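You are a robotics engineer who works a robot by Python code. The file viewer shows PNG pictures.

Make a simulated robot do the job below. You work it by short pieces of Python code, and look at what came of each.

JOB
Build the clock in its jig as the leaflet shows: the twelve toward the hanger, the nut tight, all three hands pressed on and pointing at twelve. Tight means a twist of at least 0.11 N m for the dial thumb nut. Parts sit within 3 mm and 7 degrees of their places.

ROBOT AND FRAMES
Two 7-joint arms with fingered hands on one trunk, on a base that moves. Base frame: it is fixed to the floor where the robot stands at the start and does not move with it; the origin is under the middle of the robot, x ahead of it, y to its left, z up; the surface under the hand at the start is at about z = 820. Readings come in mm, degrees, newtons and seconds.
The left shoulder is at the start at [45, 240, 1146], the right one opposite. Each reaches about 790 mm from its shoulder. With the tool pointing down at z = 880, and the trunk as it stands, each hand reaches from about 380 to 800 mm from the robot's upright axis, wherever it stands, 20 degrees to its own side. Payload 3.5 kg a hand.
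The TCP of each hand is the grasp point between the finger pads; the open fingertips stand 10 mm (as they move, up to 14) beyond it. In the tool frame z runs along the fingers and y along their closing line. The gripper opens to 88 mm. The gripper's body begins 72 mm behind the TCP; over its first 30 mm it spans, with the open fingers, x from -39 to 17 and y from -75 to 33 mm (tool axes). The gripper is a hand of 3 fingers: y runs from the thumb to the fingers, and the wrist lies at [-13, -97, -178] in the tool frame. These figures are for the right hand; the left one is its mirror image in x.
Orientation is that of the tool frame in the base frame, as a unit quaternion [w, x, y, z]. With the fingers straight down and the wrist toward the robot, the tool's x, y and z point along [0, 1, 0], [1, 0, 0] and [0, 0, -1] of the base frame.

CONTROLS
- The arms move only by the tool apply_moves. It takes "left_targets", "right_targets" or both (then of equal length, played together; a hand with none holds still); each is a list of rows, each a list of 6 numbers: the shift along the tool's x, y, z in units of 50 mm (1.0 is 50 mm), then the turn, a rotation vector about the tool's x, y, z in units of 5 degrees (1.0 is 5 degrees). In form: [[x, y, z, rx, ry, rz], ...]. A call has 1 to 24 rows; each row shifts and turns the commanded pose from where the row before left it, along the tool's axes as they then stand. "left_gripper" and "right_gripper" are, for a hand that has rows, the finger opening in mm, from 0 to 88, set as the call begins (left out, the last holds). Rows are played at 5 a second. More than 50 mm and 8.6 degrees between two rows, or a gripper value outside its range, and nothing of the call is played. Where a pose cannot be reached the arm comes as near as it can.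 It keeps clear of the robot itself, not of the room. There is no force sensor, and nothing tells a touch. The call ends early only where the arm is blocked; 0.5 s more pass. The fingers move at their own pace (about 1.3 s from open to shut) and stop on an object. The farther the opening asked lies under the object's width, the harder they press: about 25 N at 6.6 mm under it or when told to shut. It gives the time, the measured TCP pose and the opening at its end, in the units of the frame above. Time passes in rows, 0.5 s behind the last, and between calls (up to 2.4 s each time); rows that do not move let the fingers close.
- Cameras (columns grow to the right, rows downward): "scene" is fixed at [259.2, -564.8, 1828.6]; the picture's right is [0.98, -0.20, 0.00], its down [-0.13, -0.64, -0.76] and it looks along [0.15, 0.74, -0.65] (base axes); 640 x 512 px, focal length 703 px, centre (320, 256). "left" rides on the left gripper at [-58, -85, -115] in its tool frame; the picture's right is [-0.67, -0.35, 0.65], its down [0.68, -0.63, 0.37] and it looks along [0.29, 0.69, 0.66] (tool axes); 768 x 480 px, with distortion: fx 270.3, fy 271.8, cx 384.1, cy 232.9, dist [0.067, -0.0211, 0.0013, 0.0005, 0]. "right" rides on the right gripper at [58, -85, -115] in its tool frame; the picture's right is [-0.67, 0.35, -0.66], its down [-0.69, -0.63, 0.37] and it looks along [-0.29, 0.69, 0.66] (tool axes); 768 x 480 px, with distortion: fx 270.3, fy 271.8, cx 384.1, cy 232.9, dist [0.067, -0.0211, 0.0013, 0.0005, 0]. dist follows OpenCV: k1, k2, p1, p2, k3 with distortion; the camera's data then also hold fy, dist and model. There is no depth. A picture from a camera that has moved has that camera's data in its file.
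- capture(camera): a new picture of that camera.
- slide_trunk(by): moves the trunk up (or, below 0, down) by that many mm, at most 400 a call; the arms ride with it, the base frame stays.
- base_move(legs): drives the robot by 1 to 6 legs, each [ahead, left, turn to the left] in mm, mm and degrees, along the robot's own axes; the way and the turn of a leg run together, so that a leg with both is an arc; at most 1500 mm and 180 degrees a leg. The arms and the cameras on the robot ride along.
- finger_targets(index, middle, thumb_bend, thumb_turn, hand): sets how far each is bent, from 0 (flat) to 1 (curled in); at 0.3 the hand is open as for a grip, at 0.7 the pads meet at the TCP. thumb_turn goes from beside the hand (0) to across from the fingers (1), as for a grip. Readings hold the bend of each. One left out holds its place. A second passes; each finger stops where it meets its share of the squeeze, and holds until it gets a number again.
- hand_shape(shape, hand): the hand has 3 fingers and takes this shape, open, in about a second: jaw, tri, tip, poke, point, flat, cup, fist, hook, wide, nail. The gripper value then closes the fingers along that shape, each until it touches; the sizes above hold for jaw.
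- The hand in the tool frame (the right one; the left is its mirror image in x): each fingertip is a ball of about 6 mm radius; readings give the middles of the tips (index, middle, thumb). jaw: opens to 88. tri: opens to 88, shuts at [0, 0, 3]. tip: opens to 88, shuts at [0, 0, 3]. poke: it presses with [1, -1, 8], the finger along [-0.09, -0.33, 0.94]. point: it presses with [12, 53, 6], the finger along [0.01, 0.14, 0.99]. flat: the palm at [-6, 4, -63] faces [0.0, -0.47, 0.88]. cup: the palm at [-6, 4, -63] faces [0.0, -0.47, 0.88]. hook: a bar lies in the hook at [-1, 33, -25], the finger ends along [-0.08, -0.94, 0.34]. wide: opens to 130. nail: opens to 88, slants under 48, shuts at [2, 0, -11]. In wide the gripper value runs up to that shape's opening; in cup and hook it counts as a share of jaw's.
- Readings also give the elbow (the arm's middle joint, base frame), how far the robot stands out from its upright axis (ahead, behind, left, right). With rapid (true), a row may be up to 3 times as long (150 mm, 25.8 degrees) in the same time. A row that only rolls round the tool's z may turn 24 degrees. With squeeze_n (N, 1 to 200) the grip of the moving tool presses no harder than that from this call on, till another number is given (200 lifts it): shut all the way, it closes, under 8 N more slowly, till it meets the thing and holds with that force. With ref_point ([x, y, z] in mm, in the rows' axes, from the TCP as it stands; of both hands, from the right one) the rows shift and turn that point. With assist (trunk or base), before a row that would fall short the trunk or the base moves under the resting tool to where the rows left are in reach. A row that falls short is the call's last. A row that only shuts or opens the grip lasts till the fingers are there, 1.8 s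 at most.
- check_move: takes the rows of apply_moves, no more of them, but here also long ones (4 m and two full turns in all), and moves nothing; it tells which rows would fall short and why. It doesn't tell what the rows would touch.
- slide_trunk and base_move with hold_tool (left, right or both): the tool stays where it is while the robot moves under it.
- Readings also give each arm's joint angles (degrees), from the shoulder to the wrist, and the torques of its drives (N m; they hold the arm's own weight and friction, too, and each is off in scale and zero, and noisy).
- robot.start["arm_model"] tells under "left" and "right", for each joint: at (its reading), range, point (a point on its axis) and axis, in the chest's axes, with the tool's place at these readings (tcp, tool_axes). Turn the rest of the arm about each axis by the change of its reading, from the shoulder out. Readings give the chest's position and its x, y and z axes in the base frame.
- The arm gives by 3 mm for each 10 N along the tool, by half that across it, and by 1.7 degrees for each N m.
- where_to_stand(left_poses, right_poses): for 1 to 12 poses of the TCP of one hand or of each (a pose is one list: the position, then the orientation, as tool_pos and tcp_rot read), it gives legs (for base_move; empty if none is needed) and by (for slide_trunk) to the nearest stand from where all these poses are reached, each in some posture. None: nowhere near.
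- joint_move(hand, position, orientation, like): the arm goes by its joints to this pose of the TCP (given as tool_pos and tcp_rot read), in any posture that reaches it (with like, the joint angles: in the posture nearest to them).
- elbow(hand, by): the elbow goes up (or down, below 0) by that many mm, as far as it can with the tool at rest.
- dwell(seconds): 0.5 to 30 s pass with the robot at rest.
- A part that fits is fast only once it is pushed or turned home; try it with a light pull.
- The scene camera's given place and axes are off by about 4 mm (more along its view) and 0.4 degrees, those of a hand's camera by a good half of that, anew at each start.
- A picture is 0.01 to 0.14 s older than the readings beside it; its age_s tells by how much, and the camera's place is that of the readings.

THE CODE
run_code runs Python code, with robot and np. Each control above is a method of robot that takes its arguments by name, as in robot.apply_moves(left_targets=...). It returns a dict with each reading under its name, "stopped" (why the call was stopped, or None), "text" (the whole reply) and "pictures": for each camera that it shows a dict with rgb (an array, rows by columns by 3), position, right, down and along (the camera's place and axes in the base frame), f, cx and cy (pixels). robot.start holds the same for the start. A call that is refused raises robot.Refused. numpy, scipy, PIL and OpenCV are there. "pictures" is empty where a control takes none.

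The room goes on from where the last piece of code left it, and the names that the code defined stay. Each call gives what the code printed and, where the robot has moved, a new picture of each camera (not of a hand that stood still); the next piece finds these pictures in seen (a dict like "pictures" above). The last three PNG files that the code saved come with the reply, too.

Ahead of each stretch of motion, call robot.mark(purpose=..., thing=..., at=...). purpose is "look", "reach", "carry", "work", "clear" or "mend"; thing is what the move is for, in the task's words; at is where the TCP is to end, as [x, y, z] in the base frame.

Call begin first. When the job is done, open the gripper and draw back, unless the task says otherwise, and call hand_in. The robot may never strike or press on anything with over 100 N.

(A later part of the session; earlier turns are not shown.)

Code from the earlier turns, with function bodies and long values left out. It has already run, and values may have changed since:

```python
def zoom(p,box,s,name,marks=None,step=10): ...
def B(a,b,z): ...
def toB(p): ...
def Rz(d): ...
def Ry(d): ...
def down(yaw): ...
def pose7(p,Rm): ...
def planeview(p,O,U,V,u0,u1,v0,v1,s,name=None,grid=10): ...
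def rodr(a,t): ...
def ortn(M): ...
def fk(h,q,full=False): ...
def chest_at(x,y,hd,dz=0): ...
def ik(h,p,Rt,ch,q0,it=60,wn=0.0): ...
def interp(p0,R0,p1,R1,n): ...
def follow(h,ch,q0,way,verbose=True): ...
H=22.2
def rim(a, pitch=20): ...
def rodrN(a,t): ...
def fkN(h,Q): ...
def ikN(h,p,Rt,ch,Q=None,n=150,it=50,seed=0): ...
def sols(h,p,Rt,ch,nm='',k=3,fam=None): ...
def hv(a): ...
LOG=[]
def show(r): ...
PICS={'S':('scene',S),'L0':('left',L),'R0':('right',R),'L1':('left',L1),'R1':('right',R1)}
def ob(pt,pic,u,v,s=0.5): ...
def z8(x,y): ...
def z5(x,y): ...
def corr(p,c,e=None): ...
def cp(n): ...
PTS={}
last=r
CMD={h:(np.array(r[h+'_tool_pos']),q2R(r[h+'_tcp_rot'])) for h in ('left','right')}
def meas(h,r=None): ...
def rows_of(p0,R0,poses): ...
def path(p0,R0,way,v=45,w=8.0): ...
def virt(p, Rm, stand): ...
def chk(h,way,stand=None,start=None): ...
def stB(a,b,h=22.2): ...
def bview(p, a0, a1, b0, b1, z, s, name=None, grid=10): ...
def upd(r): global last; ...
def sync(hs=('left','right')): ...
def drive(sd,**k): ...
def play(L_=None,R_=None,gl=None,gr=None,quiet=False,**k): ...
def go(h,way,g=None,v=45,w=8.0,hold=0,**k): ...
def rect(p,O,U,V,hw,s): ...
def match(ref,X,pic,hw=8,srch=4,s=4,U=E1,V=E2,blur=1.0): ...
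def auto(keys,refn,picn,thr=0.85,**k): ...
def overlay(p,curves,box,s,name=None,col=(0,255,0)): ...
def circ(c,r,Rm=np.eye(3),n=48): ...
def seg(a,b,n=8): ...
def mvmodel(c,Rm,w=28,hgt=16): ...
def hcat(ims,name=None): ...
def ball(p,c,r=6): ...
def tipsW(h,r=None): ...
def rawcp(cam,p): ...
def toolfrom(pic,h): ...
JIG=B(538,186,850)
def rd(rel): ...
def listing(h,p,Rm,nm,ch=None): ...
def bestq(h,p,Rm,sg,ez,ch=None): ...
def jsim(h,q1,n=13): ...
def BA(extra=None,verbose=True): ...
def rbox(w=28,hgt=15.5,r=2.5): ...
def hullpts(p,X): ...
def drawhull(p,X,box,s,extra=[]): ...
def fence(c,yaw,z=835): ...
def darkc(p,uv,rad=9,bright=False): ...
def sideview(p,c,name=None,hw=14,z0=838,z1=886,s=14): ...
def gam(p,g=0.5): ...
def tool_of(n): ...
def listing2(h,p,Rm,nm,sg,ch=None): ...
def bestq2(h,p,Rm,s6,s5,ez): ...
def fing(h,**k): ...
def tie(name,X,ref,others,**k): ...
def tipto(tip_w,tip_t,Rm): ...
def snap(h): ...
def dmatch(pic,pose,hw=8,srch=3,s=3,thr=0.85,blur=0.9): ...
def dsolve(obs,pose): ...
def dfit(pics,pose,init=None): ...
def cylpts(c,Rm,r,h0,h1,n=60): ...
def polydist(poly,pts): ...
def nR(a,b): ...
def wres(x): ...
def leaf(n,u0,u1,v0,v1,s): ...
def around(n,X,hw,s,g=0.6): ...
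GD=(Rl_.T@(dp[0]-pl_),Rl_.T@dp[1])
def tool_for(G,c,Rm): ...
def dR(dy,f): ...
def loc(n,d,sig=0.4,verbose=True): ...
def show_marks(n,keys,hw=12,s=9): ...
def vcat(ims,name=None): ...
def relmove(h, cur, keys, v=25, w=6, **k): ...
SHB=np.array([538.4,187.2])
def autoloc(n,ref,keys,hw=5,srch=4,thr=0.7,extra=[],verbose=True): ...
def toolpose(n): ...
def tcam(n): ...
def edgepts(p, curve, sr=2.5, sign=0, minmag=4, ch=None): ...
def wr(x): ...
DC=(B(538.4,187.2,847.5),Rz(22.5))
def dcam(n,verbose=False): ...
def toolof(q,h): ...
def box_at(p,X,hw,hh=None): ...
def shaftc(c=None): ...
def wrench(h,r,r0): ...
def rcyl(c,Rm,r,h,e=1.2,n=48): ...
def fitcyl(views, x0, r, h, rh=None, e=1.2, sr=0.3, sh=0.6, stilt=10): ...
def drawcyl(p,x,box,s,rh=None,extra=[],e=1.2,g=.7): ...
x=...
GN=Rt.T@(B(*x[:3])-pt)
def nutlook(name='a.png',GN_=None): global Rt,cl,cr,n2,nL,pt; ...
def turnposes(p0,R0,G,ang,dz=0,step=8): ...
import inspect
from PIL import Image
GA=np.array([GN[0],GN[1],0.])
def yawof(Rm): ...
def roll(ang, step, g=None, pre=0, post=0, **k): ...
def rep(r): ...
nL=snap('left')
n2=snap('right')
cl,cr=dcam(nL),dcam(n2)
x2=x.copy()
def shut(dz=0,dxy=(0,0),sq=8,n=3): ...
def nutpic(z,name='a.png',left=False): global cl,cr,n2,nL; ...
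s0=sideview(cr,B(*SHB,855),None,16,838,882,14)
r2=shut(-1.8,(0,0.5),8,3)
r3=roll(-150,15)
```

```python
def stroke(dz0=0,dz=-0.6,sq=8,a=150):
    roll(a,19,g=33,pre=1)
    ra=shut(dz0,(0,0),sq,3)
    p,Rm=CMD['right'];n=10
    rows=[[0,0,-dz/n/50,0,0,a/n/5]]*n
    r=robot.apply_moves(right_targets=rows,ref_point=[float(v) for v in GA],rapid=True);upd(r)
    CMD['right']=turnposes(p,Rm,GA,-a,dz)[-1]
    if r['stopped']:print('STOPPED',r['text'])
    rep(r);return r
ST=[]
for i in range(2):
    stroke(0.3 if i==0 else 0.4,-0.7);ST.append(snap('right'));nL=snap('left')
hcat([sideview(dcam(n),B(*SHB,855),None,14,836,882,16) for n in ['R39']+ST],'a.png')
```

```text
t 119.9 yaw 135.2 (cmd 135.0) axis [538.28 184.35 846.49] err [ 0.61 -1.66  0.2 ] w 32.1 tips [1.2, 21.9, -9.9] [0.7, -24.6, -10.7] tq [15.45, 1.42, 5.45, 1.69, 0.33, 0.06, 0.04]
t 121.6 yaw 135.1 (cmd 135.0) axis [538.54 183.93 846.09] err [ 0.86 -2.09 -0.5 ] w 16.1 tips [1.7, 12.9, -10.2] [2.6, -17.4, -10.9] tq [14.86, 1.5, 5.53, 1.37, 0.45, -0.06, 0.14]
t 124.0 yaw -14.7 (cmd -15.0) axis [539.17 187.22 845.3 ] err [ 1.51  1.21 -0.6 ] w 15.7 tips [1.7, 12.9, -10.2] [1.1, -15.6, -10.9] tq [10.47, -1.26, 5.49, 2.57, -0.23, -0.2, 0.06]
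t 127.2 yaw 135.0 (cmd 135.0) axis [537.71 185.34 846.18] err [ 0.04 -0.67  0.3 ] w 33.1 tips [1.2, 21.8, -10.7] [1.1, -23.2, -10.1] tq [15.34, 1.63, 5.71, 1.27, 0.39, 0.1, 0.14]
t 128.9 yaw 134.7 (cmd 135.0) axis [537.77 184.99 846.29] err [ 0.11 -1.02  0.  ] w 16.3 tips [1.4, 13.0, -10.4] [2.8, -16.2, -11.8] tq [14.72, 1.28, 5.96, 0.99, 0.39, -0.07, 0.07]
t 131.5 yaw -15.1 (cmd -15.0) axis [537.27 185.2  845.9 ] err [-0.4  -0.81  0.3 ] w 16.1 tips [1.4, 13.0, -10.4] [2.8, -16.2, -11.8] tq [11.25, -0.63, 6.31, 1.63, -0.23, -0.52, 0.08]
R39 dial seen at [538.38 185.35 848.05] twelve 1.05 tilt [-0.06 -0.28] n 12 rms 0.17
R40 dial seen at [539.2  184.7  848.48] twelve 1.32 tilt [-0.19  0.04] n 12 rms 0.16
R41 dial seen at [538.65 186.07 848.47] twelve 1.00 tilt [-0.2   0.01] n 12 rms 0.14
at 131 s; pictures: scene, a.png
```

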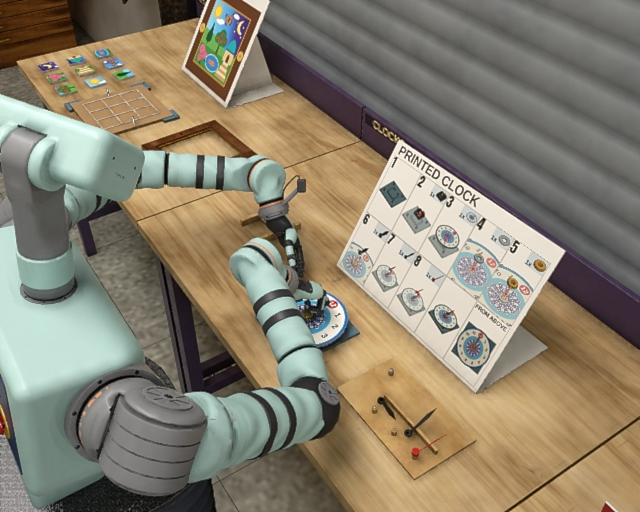

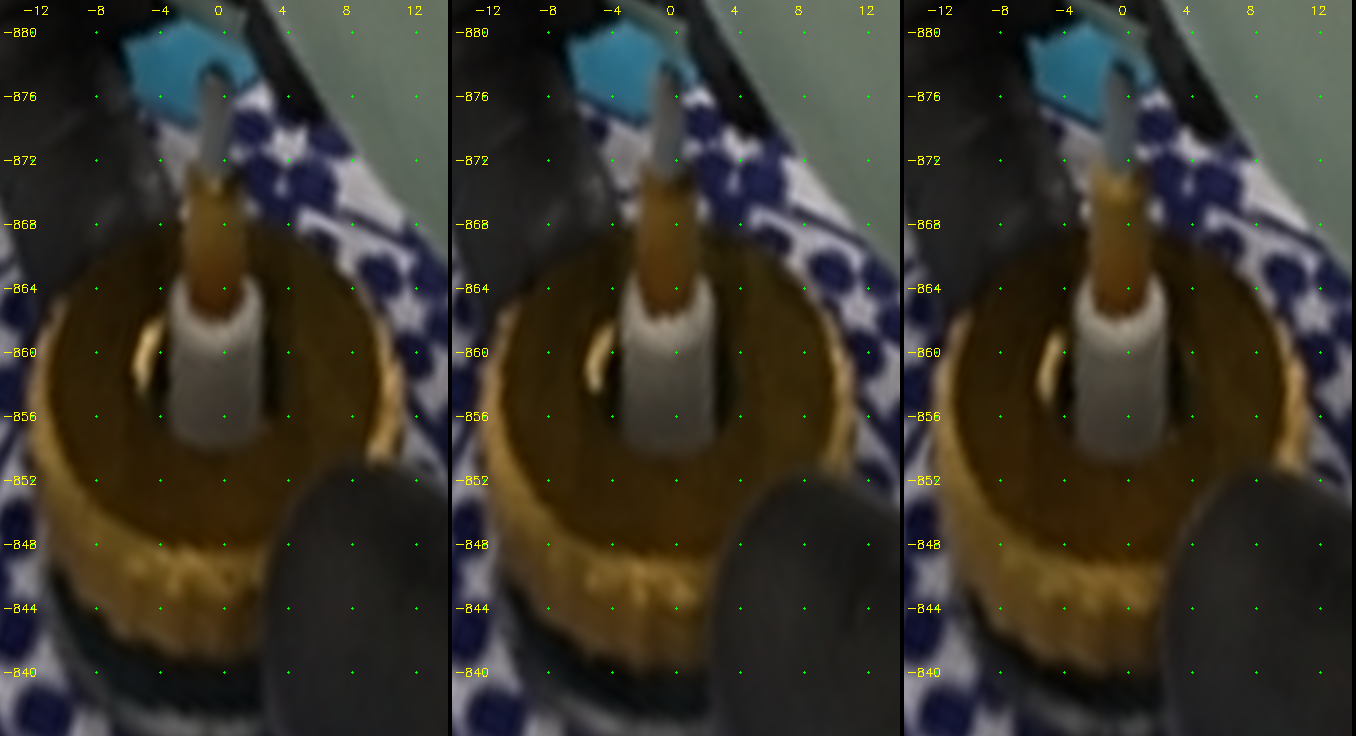

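```python
print(toB(CMD['right'][0]))
def stroke(dz0=0,sq=8,a=150,n=10):
    roll(a,19,g=33,pre=1)
    ra=shut(dz0,(0,0),sq,3)
    return ra,roll(-a,a/n)
for i in range(3):
    stroke(-0.25);ST.append(snap('right'));c_=dcam(ST[-1])
hcat([sideview(dcam(n),B(*SHB,855),None,14,834,880,16) for n in ST[-4:]],'a.png')
print(last['right_joint angles'],last['right_elbow'])
```

```text
[538.68 183.9  845.6 ]
t 134.7 yaw 135.0 (cmd 135.0) axis [538.84 185.74 845.59] err [ 1.17 -0.27  0.  ] w 33.8 tips [0.6, 24.2, -10.9] [0.8, -23.2, -11.0] tq [15.33, 1.29, 5.54, 1.06, 0.37, 0.06, 0.09]
t 136.4 yaw 134.8 (cmd 135.0) axis [538.83 185.74 844.3 ] err [ 1.17 -0.27 -1.05] w 16.9 tips [2.8, 12.7, -10.4] [1.5, -15.8, -11.5] tq [15.28, 1.9, 5.97, 1.17, 0.58, 0.04, 0.14]
t 138.9 yaw -15.1 (cmd -15.0) axis [538.98 185.69 845.92] err [ 1.31 -0.33  0.55] w 15.6 tips [2.8, 12.7, -10.4] [1.5, -15.8, -11.5] tq [12.83, -0.64, 6.58, 1.76, -0.25, -0.53, 0.07]
R42 dial seen at [538.8  185.16 847.18] twelve 0.88 tilt [-0.16 -0.05] n 12 rms 0.14
t 142.0 yaw 135.1 (cmd 135.0) axis [537.32 185.18 844.98] err [-0.35 -0.84 -0.35] w 33.6 tips [0.5, 24.2, -10.8] [1.4, -23.8, -12.2] tq [15.45, 2.24, 5.76, 1.22, 0.39, 0.01, 0.11]
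t 143.9 yaw 135.0 (cmd 135.0) axis [537.63 184.62 844.89] err [-0.04 -1.4  -0.2 ] w 16.7 tips [1.5, 12.5, -11.2] [1.8, -16.1, -12.0] tq [13.58, 1.67, 5.46, 1.67, 0.37, 0.0, 0.13]
t 146.3 yaw -15.0 (cmd -15.0) axis [537.74 186.63 845.91] err [0.07 0.61 0.8 ] w 16.8 tips [1.9, 13.5, -10.6] [1.8, -16.1, -12.0] tq [12.25, 0.08, 6.51, 1.08, -0.05, -0.3, 0.06]
R43 dial seen at [537.88 185.22 847.45] twelve 1.07 tilt [-0.21  0.08] n 12 rms 0.14
t 149.6 yaw 135.1 (cmd 135.0) axis [537.59 185.83 844.28] err [-0.09 -0.19 -0.8 ] w 32.1 tips [1.5, 22.3, -9.7] [0.5, -22.2, -11.8] tq [13.78, 2.16, 5.03, 0.79, 0.05, -0.3, 0.12]
t 151.6 yaw 135.1 (cmd 135.0) axis [537.8  185.3  843.49] err [ 0.13 -0.71 -1.35] w 16.6 tips [3.1, 13.0, -9.3] [1.6, -15.6, -10.9] tq [14.18, 1.65, 5.81, 1.33, 0.51, -0.01, 0.06]
t 154.2 yaw -14.8 (cmd -15.0) axis [538.14 185.49 844.6 ] err [ 0.47 -0.52 -0.25] w 16.4 tips [2.2, 14.9, -9.6] [0.6, -16.3, -12.0] tq [12.82, 0.37, 7.6, 1.06, -0.2, -0.46, 0.07]
R44 dial seen at [537.92 184.56 847.73] twelve -0.64 tilt [-0.25  0.04] n 6 rms 0.12
R41 dial seen at [538.65 186.07 848.47] twelve 1.00 tilt [-0.2   0.01] n 12 rms 0.14
R42 dial seen at [538.8  185.16 847.18] twelve 0.88 tilt [-0.16 -0.05] n 12 rms 0.14
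R43 dial seen at [537.88 185.22 847.45] twelve 1.07 tilt [-0.21  0.08] n 12 rms 0.14
R44 dial seen at [537.92 184.56 847.73] twelve -0.64 tilt [-0.25  0.04] n 6 rms 0.12
[77.3, 12.1, -73.6, 88.0, 73.3, -121.2, 143.9] [414.8, 70.1, 1039.4]
at 154 s; pictures: scene, a.png
```

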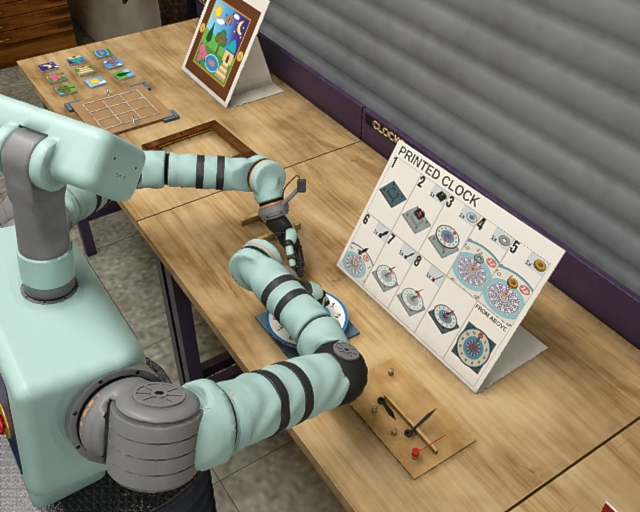

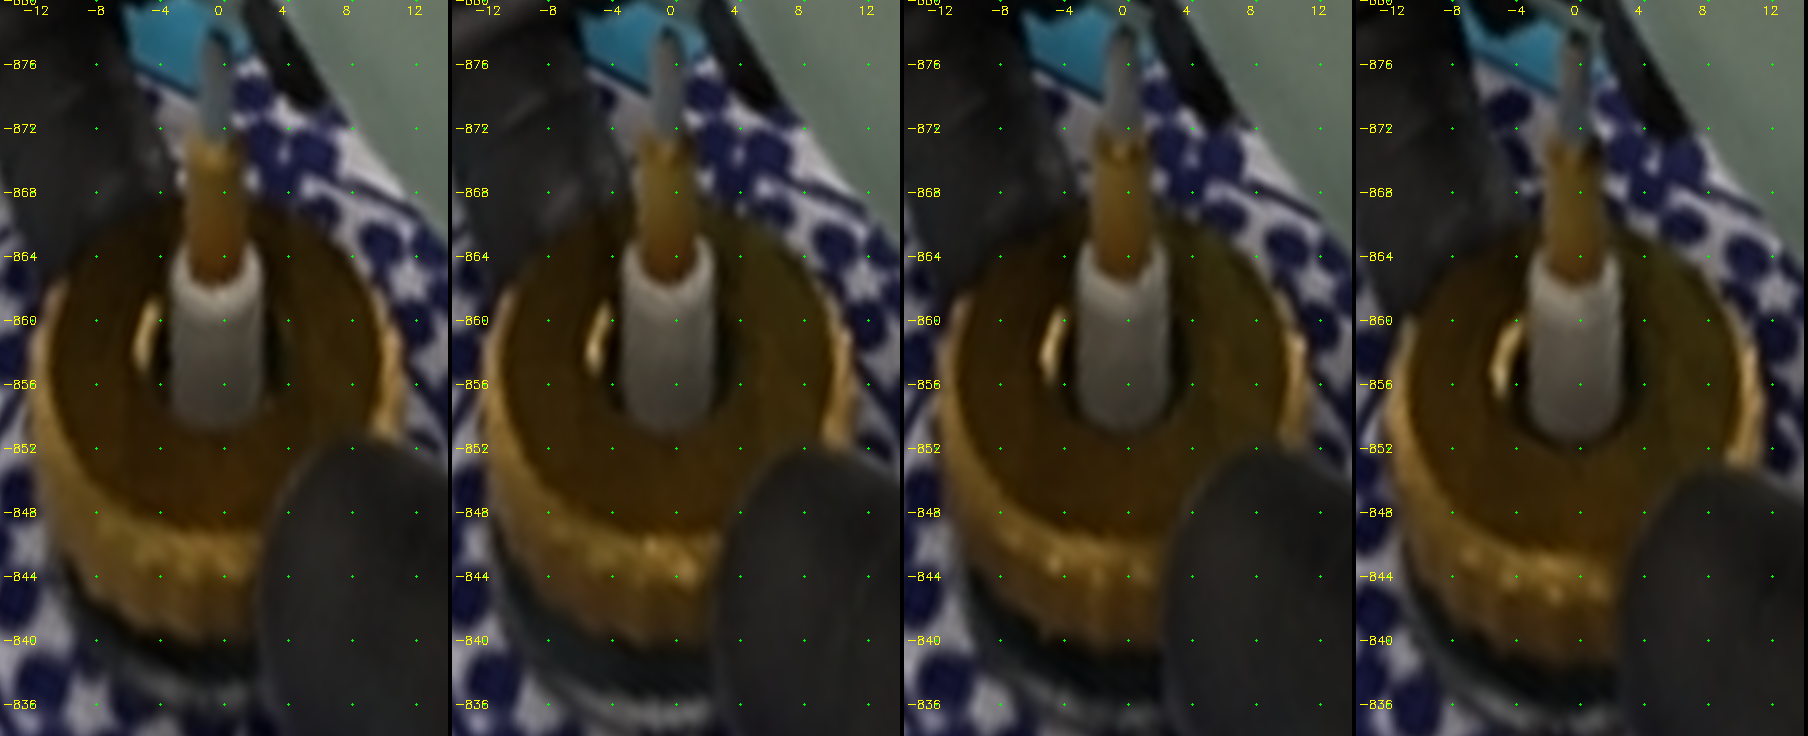

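```python
nL=snap('left');cl=dcam(nL)
Image.fromarray(PICS[nL][1]['rgb']).save('l.png');Image.fromarray(PICS['R44'][1]['rgb']).save('r.png')
hcat([planeview(cp(n),B(*SHB,848),B(0,-1,0)-B(0,0,0),B(-1,0,0)-B(0,0,0),-90,90,-90,90,4,None,grid=20) for n in ['R43','R44',nL]],'a.png')
```

```text
L35 dial seen at [538.65 185.43 848.8 ] twelve -1.14 tilt [-0.32 -1.37] n 4 rms 0.06
at 154 s; pictures: l.png, r.png
```

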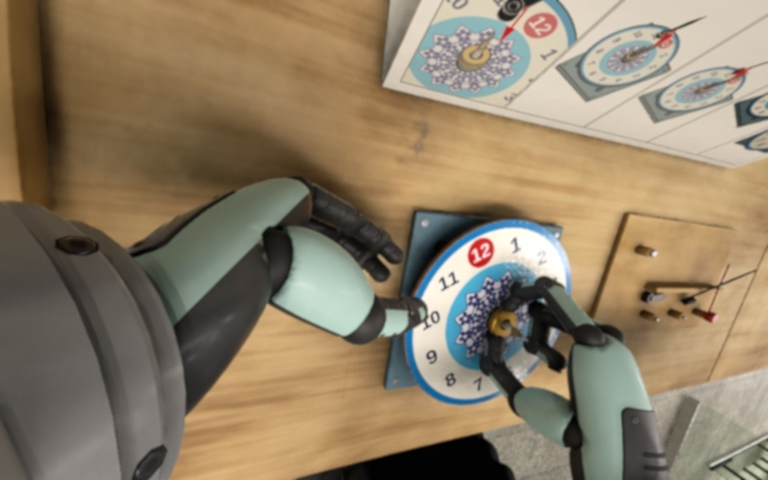

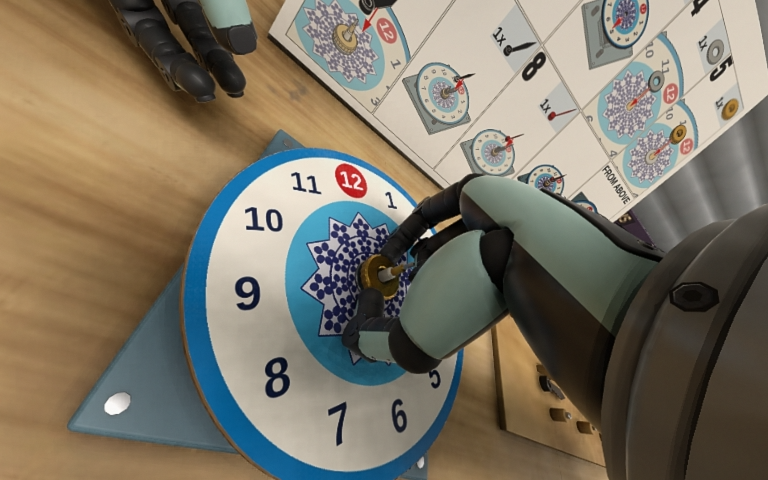

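```python
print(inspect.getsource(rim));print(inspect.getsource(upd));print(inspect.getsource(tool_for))
print(len(LOG),type(LOG[0]))
for r in LOG:
    if 60<r['t']<90:
        p,Rm=meas('left',r);print(r['t'],toB(p),'z',toB(Rm[:,2]),'y',toB(Rm[:,1]),r['left_gripper_width'],r['left_shape'],r['left_bend'],r['left_fingertips'],r['left_joint angles'])
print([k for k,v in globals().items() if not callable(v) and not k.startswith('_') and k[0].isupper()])
```

```text
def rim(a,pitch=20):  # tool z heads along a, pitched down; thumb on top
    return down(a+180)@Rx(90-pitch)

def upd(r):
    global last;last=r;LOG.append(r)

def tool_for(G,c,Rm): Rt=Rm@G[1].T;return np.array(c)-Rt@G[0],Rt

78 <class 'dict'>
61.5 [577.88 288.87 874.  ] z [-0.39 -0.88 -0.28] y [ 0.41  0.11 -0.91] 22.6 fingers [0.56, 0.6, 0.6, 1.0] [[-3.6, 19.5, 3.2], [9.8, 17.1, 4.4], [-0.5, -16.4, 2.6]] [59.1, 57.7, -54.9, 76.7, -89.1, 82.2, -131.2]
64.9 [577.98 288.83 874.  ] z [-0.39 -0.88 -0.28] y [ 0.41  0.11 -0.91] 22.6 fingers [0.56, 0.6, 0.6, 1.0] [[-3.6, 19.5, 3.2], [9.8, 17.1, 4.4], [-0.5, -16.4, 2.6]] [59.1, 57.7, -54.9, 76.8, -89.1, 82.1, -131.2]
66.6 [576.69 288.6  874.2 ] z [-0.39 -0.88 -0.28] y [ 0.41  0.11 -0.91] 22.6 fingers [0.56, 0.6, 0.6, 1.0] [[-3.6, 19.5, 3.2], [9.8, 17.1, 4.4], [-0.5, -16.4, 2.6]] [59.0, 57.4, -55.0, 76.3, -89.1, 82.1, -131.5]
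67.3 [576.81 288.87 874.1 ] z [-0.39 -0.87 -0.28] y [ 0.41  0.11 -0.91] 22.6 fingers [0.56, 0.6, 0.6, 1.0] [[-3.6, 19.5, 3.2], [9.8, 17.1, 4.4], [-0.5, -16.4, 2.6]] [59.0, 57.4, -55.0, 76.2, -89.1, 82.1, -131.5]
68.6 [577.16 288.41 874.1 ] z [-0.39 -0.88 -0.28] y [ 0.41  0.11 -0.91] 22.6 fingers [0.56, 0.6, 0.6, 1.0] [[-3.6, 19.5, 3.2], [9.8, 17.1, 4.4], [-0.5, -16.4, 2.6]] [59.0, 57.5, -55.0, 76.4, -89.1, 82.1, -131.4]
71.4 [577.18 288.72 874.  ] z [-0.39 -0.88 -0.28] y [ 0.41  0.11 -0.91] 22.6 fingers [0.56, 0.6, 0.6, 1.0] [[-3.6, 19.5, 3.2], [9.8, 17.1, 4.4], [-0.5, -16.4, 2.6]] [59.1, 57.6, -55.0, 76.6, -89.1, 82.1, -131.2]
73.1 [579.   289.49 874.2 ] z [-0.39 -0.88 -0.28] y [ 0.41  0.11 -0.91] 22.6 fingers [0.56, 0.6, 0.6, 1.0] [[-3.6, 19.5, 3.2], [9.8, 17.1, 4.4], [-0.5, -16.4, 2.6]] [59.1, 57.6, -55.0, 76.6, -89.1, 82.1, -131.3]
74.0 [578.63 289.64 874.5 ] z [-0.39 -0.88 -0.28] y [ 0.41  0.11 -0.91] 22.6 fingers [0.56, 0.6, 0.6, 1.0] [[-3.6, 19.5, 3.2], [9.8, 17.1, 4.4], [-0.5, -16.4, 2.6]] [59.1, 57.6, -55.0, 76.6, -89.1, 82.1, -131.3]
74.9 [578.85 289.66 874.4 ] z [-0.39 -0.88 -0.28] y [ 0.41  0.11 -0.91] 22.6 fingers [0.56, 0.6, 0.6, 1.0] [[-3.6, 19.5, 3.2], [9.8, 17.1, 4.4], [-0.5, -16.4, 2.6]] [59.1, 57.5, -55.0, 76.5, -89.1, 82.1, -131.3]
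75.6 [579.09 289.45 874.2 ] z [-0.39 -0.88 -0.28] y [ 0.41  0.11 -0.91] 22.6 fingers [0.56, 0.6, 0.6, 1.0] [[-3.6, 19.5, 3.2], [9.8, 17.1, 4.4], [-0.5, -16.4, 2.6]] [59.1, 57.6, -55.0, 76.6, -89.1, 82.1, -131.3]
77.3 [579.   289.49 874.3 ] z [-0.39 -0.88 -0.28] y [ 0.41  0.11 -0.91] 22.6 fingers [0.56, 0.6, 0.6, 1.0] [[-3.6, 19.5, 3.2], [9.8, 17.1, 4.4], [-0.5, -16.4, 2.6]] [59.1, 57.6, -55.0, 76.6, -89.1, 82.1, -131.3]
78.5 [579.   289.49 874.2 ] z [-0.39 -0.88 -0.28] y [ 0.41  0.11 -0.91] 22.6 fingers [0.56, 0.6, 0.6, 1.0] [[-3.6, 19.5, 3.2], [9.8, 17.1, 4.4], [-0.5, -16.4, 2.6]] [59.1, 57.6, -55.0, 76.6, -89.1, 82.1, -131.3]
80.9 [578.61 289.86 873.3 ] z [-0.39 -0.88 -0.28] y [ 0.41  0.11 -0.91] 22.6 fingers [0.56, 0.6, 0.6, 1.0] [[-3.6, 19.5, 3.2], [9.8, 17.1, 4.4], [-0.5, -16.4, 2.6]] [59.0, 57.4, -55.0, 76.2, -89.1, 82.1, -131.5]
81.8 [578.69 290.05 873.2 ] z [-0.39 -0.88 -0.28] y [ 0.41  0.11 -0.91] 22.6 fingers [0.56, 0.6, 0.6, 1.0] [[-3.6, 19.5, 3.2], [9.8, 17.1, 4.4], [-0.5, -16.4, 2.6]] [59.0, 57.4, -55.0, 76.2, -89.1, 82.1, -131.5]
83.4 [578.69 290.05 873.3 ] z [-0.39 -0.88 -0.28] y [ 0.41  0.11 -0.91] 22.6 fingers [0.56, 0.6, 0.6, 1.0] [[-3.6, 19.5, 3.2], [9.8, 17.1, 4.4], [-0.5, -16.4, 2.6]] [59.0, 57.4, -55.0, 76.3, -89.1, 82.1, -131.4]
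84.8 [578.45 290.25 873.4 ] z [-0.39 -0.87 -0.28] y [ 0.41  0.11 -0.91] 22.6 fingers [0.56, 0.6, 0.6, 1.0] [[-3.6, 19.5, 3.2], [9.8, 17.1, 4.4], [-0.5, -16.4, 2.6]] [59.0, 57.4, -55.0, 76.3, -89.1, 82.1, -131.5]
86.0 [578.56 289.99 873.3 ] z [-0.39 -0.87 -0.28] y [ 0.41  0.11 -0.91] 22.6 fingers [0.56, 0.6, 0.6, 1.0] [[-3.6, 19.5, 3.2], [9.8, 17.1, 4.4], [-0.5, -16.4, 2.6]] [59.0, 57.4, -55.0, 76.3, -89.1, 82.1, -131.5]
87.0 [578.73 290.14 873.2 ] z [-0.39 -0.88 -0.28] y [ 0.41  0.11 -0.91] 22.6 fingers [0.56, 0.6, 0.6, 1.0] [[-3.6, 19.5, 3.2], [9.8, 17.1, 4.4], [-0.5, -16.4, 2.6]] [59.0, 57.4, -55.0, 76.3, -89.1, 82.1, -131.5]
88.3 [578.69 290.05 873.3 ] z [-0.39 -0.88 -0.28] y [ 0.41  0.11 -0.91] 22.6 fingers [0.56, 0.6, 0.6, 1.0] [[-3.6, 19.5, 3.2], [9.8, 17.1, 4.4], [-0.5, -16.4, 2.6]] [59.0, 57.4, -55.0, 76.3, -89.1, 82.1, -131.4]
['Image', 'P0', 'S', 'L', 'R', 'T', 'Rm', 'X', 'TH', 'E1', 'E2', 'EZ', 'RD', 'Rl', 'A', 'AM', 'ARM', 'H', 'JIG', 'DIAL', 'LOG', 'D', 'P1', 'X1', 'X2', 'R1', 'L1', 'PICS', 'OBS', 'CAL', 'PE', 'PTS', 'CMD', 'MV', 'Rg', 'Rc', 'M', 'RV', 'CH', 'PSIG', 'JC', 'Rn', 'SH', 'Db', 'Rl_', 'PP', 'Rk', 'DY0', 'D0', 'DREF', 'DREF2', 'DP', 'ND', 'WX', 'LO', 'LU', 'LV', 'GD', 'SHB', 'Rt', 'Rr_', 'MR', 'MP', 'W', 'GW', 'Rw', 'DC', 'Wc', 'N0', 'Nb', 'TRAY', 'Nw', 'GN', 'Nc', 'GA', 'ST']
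at 154 s; pictures: none, as the robot has not moved
```

```python
for r in LOG:
    if 30<r['t']<62:
        p,Rm=meas('left',r);d=toB(p)[:2]-[538.5,185.3];print(r['t'],toB(p),'r %.1f a %.1f'%(np.hypot(*d),np.degrees(np.arctan2(d[1],d[0]))),'z',toB(Rm[:,2]),'y',toB(Rm[:,1]),r['left_gripper_width'],r['left_shape'],r['left_bend'],r['left_fingertips'],'tipz',tipsW('left',r)[:,2],r['left_joint torques'])
print(GD, DC, toB(DC[0]))
```

```text
31.1 [539.67 188.35 903.3 ] r 3.3 a 69.0 z [-0.  0. -1.] y [ 1.  0. -0.] 70.2 jaw [0.38, 0.38, 0.38, 0.98] [[-6.6, 40.4, 2.3], [9.5, 41.1, 3.0], [-0.2, -42.3, 3.4]] tipz [900.95 900.32 899.92] [11.73, 2.05, 4.54, 2.82, -0.23, -0.11, 0.07]
35.3 [515.38 489.56 904.  ] r 305.1 a 94.3 z [ 0.86  0.05 -0.5 ] y [-0.5  -0.03 -0.87] 70.2 jaw [0.38, 0.38, 0.38, 0.98] [[-4.7, 40.7, 3.3], [9.5, 41.1, 3.0], [-0.2, -42.3, 3.4]] tipz [867.1  866.93 938.93] [6.26, 9.01, 5.33, 0.96, -0.18, -0.12, 0.04]
36.6 [515.2  489.63 903.9 ] r 305.2 a 94.4 z [ 0.87  0.05 -0.5 ] y [-0.5  -0.03 -0.87] 36.7 fingers [0.59, 0.59, 0.46, 0.98] [[-5.3, 18.2, 3.3], [9.4, 18.1, 4.4], [-1.6, -33.5, 3.2]] tipz [886.48 886.02 931.33] [6.36, 9.27, 5.37, 0.83, -0.2, -0.14, 0.01]
37.8 [515.2  489.63 903.9 ] r 305.2 a 94.4 z [ 0.87  0.05 -0.5 ] y [-0.5  -0.03 -0.87] 0.0 fingers [0.59, 0.6, 0.8, 1.0] [[-5.3, 18.2, 3.3], [8.7, 16.6, 3.2], [-6.1, 5.7, -4.4]] tipz [886.48 887.92 901.16] [6.56, 9.17, 5.54, 0.76, -0.17, -0.11, 0.02]
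39.1 [515.2  489.63 903.9 ] r 305.2 a 94.4 z [ 0.87  0.05 -0.5 ] y [-0.5  -0.03 -0.87] 50.0 fingers [0.37, 0.37, 0.51, 0.99] [[-4.8, 42.2, 3.9], [9.9, 41.9, 3.5], [-2.2, -24.3, 2.4]] tipz [865.39 865.85 923.76] [6.53, 9.16, 5.49, 0.78, -0.16, -0.13, 0.0]
40.5 [556.44 494.62 873.2 ] r 309.8 a 86.7 z [ 0.96  0.05 -0.27] y [-0.27 -0.02 -0.96] 50.5 fingers [0.37, 0.37, 0.51, 0.99] [[-4.8, 42.2, 3.9], [9.9, 41.9, 3.5], [-2.2, -24.3, 2.4]] tipz [831.55 831.95 895.9 ] [6.31, 9.32, 5.61, 1.88, -0.28, -0.16, 0.03]
42.0 [577.41 496.   872.4 ] r 313.1 a 82.9 z [ 0.96  0.05 -0.28] y [-0.28 -0.01 -0.96] 50.9 fingers [0.37, 0.37, 0.51, 0.99] [[-4.6, 42.2, 2.6], [9.9, 41.9, 3.5], [-2.2, -24.3, 2.4]] tipz [831.15 831.18 895.07] [6.18, 8.33, 4.91, 2.06, -0.1, -0.2, 0.05]
42.7 [581.26 496.16 872.8 ] r 313.8 a 82.2 z [ 0.96  0.06 -0.28] y [-0.28 -0.02 -0.96] 50.9 fingers [0.37, 0.38, 0.51, 0.99] [[-4.6, 42.2, 2.6], [7.1, 40.9, 3.2], [-2.2, -24.3, 2.4]] tipz [831.57 832.65 895.44] [6.65, 8.71, 5.57, 1.47, -0.33, -0.17, 0.02]
43.6 [581.41 497.07 871.7 ] r 314.7 a 82.2 z [ 0.96  0.05 -0.28] y [-0.28 -0.02 -0.96] 29.8 fingers [0.56, 0.46, 0.53, 0.99] [[-5.0, 20.9, 3.7], [9.4, 31.5, 3.6], [-2.2, -24.3, 2.4]] tipz [850.59 840.44 894.37] [7.64, 9.19, 5.6, 1.68, -0.27, -0.24, -0.03]
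44.6 [581.5  497.03 871.7 ] r 314.7 a 82.1 z [ 0.96  0.05 -0.28] y [-0.28 -0.02 -0.96] 26.3 fingers [0.59, 0.59, 0.55, 0.99] [[-4.3, 18.5, 2.9], [9.0, 17.9, 2.9], [-2.9, -23.6, 3.6]] tipz [853.12 853.7  893.37] [7.29, 9.31, 5.83, 1.75, -0.29, -0.26, -0.01]
45.9 [581.5  497.03 871.5 ] r 314.7 a 82.1 z [ 0.96  0.05 -0.28] y [-0.28 -0.01 -0.96] 0.2 fingers [0.56, 0.59, 0.78, 1.0] [[-5.6, 20.4, 4.2], [10.2, 18.2, 3.0], [-4.6, 10.1, -6.4]] tipz [850.74 853.18 863.57] [7.94, 9.64, 6.04, 1.71, -0.27, -0.28, -0.02]
51.0 [560.05 242.79 908.8 ] r 61.4 a 69.4 z [-0.37 -0.9  -0.22] y [ 0.34  0.09 -0.93] 0.1 fingers [0.56, 0.6, 0.78, 1.0] [[-3.6, 19.5, 3.2], [8.2, 16.4, 3.6], [-5.1, 10.1, -5.7]] tipz [890.86 890.4  902.04] [12.15, 5.71, 6.34, 1.53, 0.46, 0.04, -0.05]
52.3 [559.28 248.83 882.3 ] r 66.8 a 71.9 z [-0.39 -0.89 -0.25] y [ 0.4   0.09 -0.91] 0.1 fingers [0.56, 0.6, 0.78, 1.0] [[-3.6, 19.5, 3.2], [8.2, 16.4, 3.6], [-5.1, 10.1, -5.7]] tipz [864.82 863.8  876.13] [12.34, 6.73, 6.14, 2.08, 0.38, -0.05, 0.04]
53.6 [559.73 249.94 869.2 ] r 68.0 a 71.8 z [-0.4  -0.88 -0.25] y [ 0.39  0.08 -0.92] 0.1 fingers [0.56, 0.6, 0.78, 1.0] [[-3.6, 19.5, 3.2], [8.2, 16.4, 3.6], [-5.1, 10.1, -5.7]] tipz [851.68 850.71 862.99] [12.53, 6.85, 6.03, 2.05, 0.39, 0.04, 0.04]
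54.8 [560.3  248.95 863.4 ] r 67.3 a 71.1 z [-0.4  -0.88 -0.25] y [ 0.4   0.08 -0.91] 0.1 fingers [0.56, 0.6, 0.78, 1.0] [[-3.6, 19.5, 3.2], [8.2, 16.4, 3.6], [-5.1, 10.1, -5.7]] tipz [845.9  844.9  857.22] [12.66, 5.97, 5.89, 1.7, 0.47, 0.09, -0.03]
55.6 [559.29 247.53 862.2 ] r 65.6 a 71.5 z [-0.39 -0.87 -0.29] y [ 0.41  0.11 -0.91] 0.1 fingers [0.56, 0.6, 0.78, 1.0] [[-3.6, 19.5, 3.2], [8.5, 16.7, 3.8], [-5.1, 10.1, -5.7]] tipz [844.78 843.32 856.29] [10.65, 6.37, 4.7, 1.45, -0.07, -0.19, 0.03]
56.9 [559.47 247.45 862.3 ] r 65.6 a 71.4 z [-0.39 -0.88 -0.28] y [ 0.41  0.11 -0.9 ] 18.1 fingers [0.56, 0.61, 0.6, 1.0] [[-3.6, 19.5, 3.2], [10.1, 16.2, 2.5], [-2.6, -13.1, 0.7]] tipz [844.89 843.73 874.77] [10.65, 6.11, 4.32, 1.88, -0.01, 0.11, -0.02]
58.9 [578.09 289.11 873.7 ] r 111.1 a 69.1 z [-0.39 -0.87 -0.28] y [ 0.41  0.11 -0.91] 22.6 fingers [0.56, 0.6, 0.6, 1.0] [[-3.6, 19.5, 3.2], [9.8, 17.1, 4.4], [-0.5, -16.4, 2.6]] tipz [856.25 853.88 888.  ] [12.93, 6.32, 5.48, 1.47, 0.26, 0.03, 0.0]
59.8 [577.98 288.83 874.  ] r 110.8 a 69.1 z [-0.39 -0.88 -0.28] y [ 0.41  0.11 -0.91] 22.6 fingers [0.56, 0.6, 0.6, 1.0] [[-3.6, 19.5, 3.2], [9.8, 17.1, 4.4], [-0.5, -16.4, 2.6]] tipz [856.57 854.17 888.28] [12.54, 6.68, 5.65, 1.52, 0.3, 0.03, -0.01]
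61.5 [577.88 288.87 874.  ] r 110.8 a 69.2 z [-0.39 -0.88 -0.28] y [ 0.41  0.11 -0.91] 22.6 fingers [0.56, 0.6, 0.6, 1.0] [[-3.6, 19.5, 3.2], [9.8, 17.1, 4.4], [-0.5, -16.4, 2.6]] tipz [856.57 854.17 888.28] [12.53, 6.59, 5.58, 1.49, 0.34, 0.05, -0.02]
(array([-2.17, -1.12, 63.55]), array([[-0.86,  0.43, -0.28],
       [ 0.34,  0.08, -0.94],
       [-0.38, -0.9 , -0.22]])) (array([427.76, 376.75, 847.5 ]), array([[ 0.92, -0.38,  0.  ],
       [ 0.38,  0.92,  0.  ],
       [ 0.  ,  0.  ,  1.  ]])) [538.4 187.2 847.5]
at 154 s; pictures: none, as the robot has not moved
```

```python
SA=np.array([538.5,185.3])
def rimpose(a,r,z,pitch=17): return (B(SA[0]+r*np.cos(np.radians(a)),SA[1]+r*np.sin(np.radians(a)),z),rim(H+a+180,pitch))
p,Rm=rimpose(98,70,852);print(toB(p),toB(Rm[:,0]),toB(Rm[:,1]),toB(Rm[:,2]))
chk('left',[rimpose(85,108,862),rimpose(98,98,853),rimpose(98,70,852),rimpose(88,70,852),rimpose(78,70,852),rimpose(69,70,852)])
print(JIG)
def dcam2(n,ang):
    # as dcam, for a dial turned by about ang
    p=cp(n);D1=(DC[0],Rz(ang)@DC[1]);pose=D1
    for sr in (5,2,1.5):
        ms=dmatch(p,pose,srch=sr,s=4 if sr<2 else 3,thr=0.8);pose,e=dsolve([(p,ms)],pose)
    print(n,'dial seen at',toB(pose[0]),'twelve %.2f'%(np.degrees(np.arctan2(pose[1][1,0],pose[1][0,0]))-22),'tilt',np.degrees(toB(pose[1][:,2])[:2]),'n',len(ms),'rms %.2f'%e);return pose
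dcam2('R44',29);dcam2(nL,29)
```

```text
[528.76 254.62 852.  ] [-0.99 -0.14  0.  ] [-0.04  0.29 -0.96] [ 0.13 -0.95 -0.29]
every row is in reach
left fingertips at the last pose, as now bent (base frame): [[431.0, 445.0, 831.0], [418.0, 444.0, 834.0], [427.0, 435.0, 867.0]]
[427.84 375.49 850.  ]
R44 dial seen at [537.9  184.73 847.76] twelve 29.24 tilt [-0.23 -0.33] n 12 rms 0.17
L35 dial seen at [538.77 185.39 849.11] twelve 29.00 tilt [ 0.33 -0.59] n 9 rms 0.06
at 154 s; pictures: scene
```

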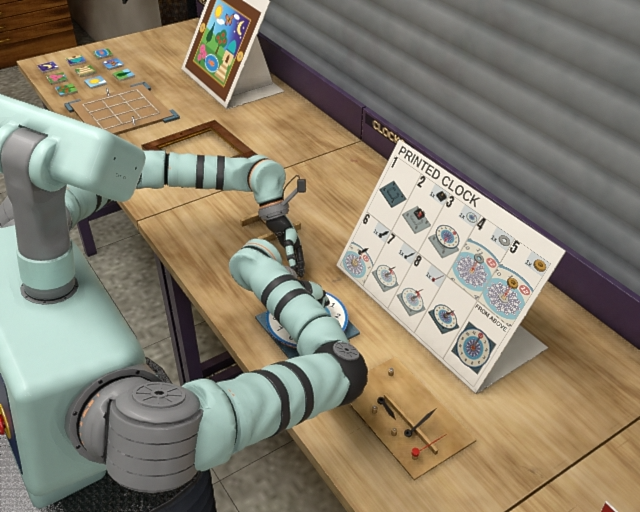

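```python
for k,v in PTS.items(): print(k,toB(v))
c=dcam('R44')
a=math.radians(0) if 'math' in globals() else 0
def dialc(z,r=78): return circ(B(*SHB,z),r)
im=overlay(gam(c,.6),[dialc(847.5),dialc(844.5)],(150,120,330,400),4)
im2=zoom(gam(cp(nL),.6),(290,170,490,400),4,None)
hcat([im,im2],'a.png')
```

```text
sec top [ 522.31 -163.09  844.85]
sec tip [ 591.28 -163.77  839.13]
min tip [ 595.11 -129.27  869.53]
min hub [ 539.01 -123.67  835.34]
hr tip [539.13 -89.07 826.24]
hr hub [539.29 -43.48 832.68]
peg washer [597.83  -3.75 840.28]
peg min [ 522.57 -108.42  840.02]
peg hr [522.79 -53.45 840.62]
nut [516.34  -6.35 833.21]
washer [560.24 -47.11 838.03]
tray c1 [ 498.13 -193.17  823.93]
tray c2 [ 631.64 -194.2   823.79]
tray c3 [632.16  25.62 823.52]
tray c4 [498.35  25.67 823.34]
dial c [639.73 496.06 842.82]
shaft tip [876.85 535.31 870.41]
shaft white top [876.63 535.69 855.1 ]
shaft base [876.46 535.85 834.68]
n12 [614.11 550.47 842.78]
n1 [645.07 556.1  842.74]
n2 [674.56 545.21 842.83]
n3 [694.82 521.35 842.85]
n4 [700.61 490.82 842.63]
n5 [688.93 461.14 842.86]
n6 [664.79 440.82 842.82]
n7 [633.46 436.14 842.75]
n8 [604.53 446.55 842.85]
n9 [584.71 470.92 842.75]
n10 [579.23 501.14 842.76]
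n11 [590.01 530.19 842.88]
sFR [605.14 119.27 828.53]
sNR [470.88 119.65 828.67]
sNL [471.38 253.64 829.08]
sFL [605.64 253.38 829.41]
pFL [588.5  236.01 843.14]
pNL [488.58 236.13 842.45]
pFR [587.67 136.11 843.19]
pNR [488.41 136.66 842.83]
hang hole [889.09 495.31 823.52]
hang c1 [882.14 482.63 822.89]
hang c2 [902.79 489.31 823.01]
tip8 [535.75 185.27 899.36]
knot1 [516.4   88.56 819.93]
knot2 [658.54 265.64 820.56]
hr wl [534.42 -74.24 828.12]
hr wr [544.38 -75.11 828.39]
min wl [ 578.42 -124.11  858.42]
min wr [ 577.99 -131.06  857.25]
R44 dial seen at [537.92 184.56 847.73] twelve -0.64 tilt [-0.25  0.04] n 6 rms 0.12
at 154 s; pictures: a.png
```

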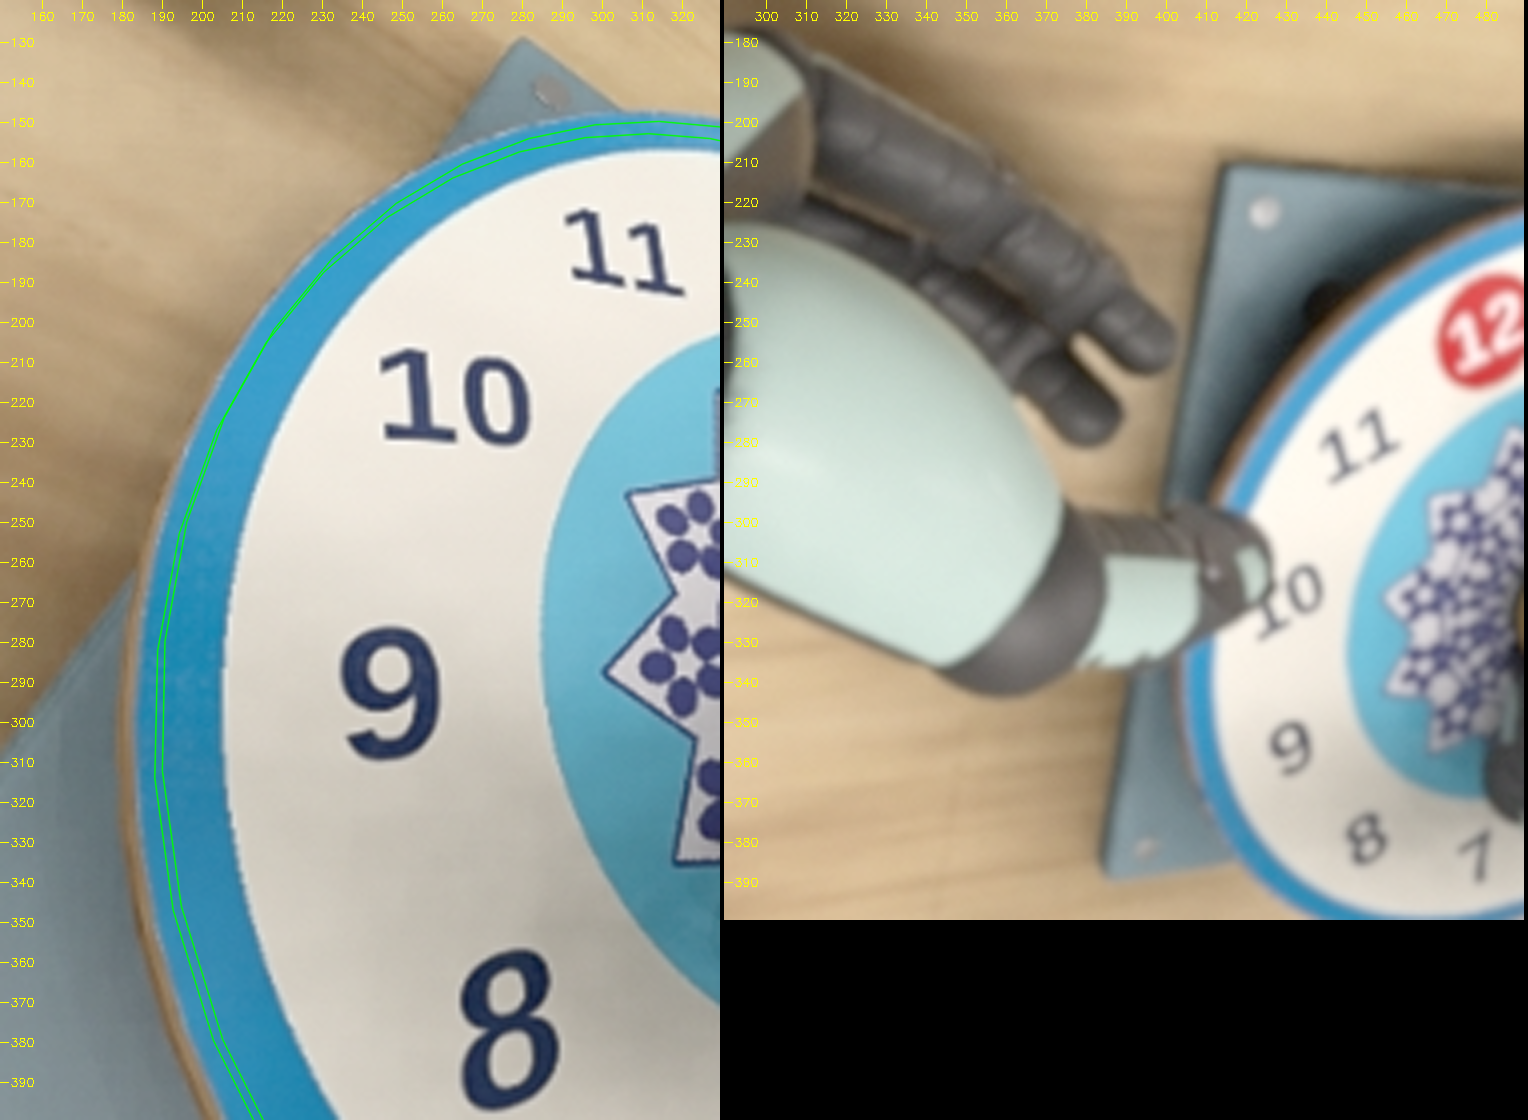

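```python
def rimpose(a,r,z,pitch=17,ro=0): return (B(SA[0]+r*np.cos(np.radians(a)),SA[1]+r*np.sin(np.radians(a)),z),rim(H+a+180,pitch)@Rz(ro))
tp=np.array(last['left_fingertips'])
for ro in(-10,0,10):
    p,Rm=rimpose(104.5,72.5,854.6,17,ro);print(ro,np.round([toB(w) for w in tp@Rm.T+p],1).tolist())
```

```text
-10 [[519.8, 258.2, 834.7], [508.1, 252.5, 838.8], [525.4, 249.4, 869.2]]
0 [[523.2, 258.9, 835.0], [510.7, 253.8, 837.0], [522.7, 248.6, 869.5]]
10 [[526.5, 259.5, 835.9], [513.6, 255.0, 835.6], [519.9, 247.9, 869.4]]
at 154 s; pictures: none, as the robot has not moved
```

```python
RO=8
p0,R0=CMD['right'];p1=p0+[0,0,1.7]
Rs=[(p1,R0)]+turnposes(p1,R0,GA,150,0,8)
Ls=[CMD['left']]
pa,Ra=CMD['left']
keys=[rimpose(80,108,868,17,18),rimpose(95,100,859,17,12),rimpose(104.5,89,855,17,RO)]
Ls=path(pa,Ra,keys,v=8,w=3);print(len(Ls),len(Rs))
robot.mark(purpose='mend',thing='dial',at=[float(v) for v in rimpose(104.5,72.5,854.6)[0]])
r=play(L_=Ls,R_=Rs,gr=33)
print([toB(w) for w in tipsW('left')])
nL=snap('left');dcam2(nL,29)
Image.fromarray(zoom(gam(cp(nL),.6),(290,170,560,420),4,None)).save('a.png')
```

```text
15 20
t 158.7 chest [25.2, 128.5, 1143.2]
left [375.5 446.7 857.3] B [516.45 271.71 857.3 ] err [0.12 0.31 2.3 ] rot err [ 0.65 -0.03 -0.11] w 22.5 
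   q [41.2, 69.5, -49.4, 115.3, -113.5, 54.9, -49.4] el [6.6, 653.7, 1054.2] tips [[-3.6, 19.5, 3.2], [10.0, 16.7, 4.1], [-0.5, -16.4, 2.6]]
right [427.1 376.9 847.4] B [537.85 187.58 847.4 ] err [ 0.29 -0.71  0.85] rot err [ 0.22  0.29 -0.46] w 33.7 
   q [81.2, 11.2, -64.3, 49.0, 137.0, -97.8, -57.7] el [413.3, 83.7, 1059.3] tips [[1.7, 22.6, -11.2], [-7.1, -2.9, -40.2], [0.3, -22.9, -10.9]]
[array([522.01, 275.82, 838.45]), array([508.87, 271.29, 838.91]), array([516.45, 264.08, 872.06])]
L36 dial seen at [537.3  186.39 848.33] twelve 30.11 tilt [ 0.02 -0.11] n 9 rms 0.08
at 159 s; pictures: scene, right, left, a.png
```

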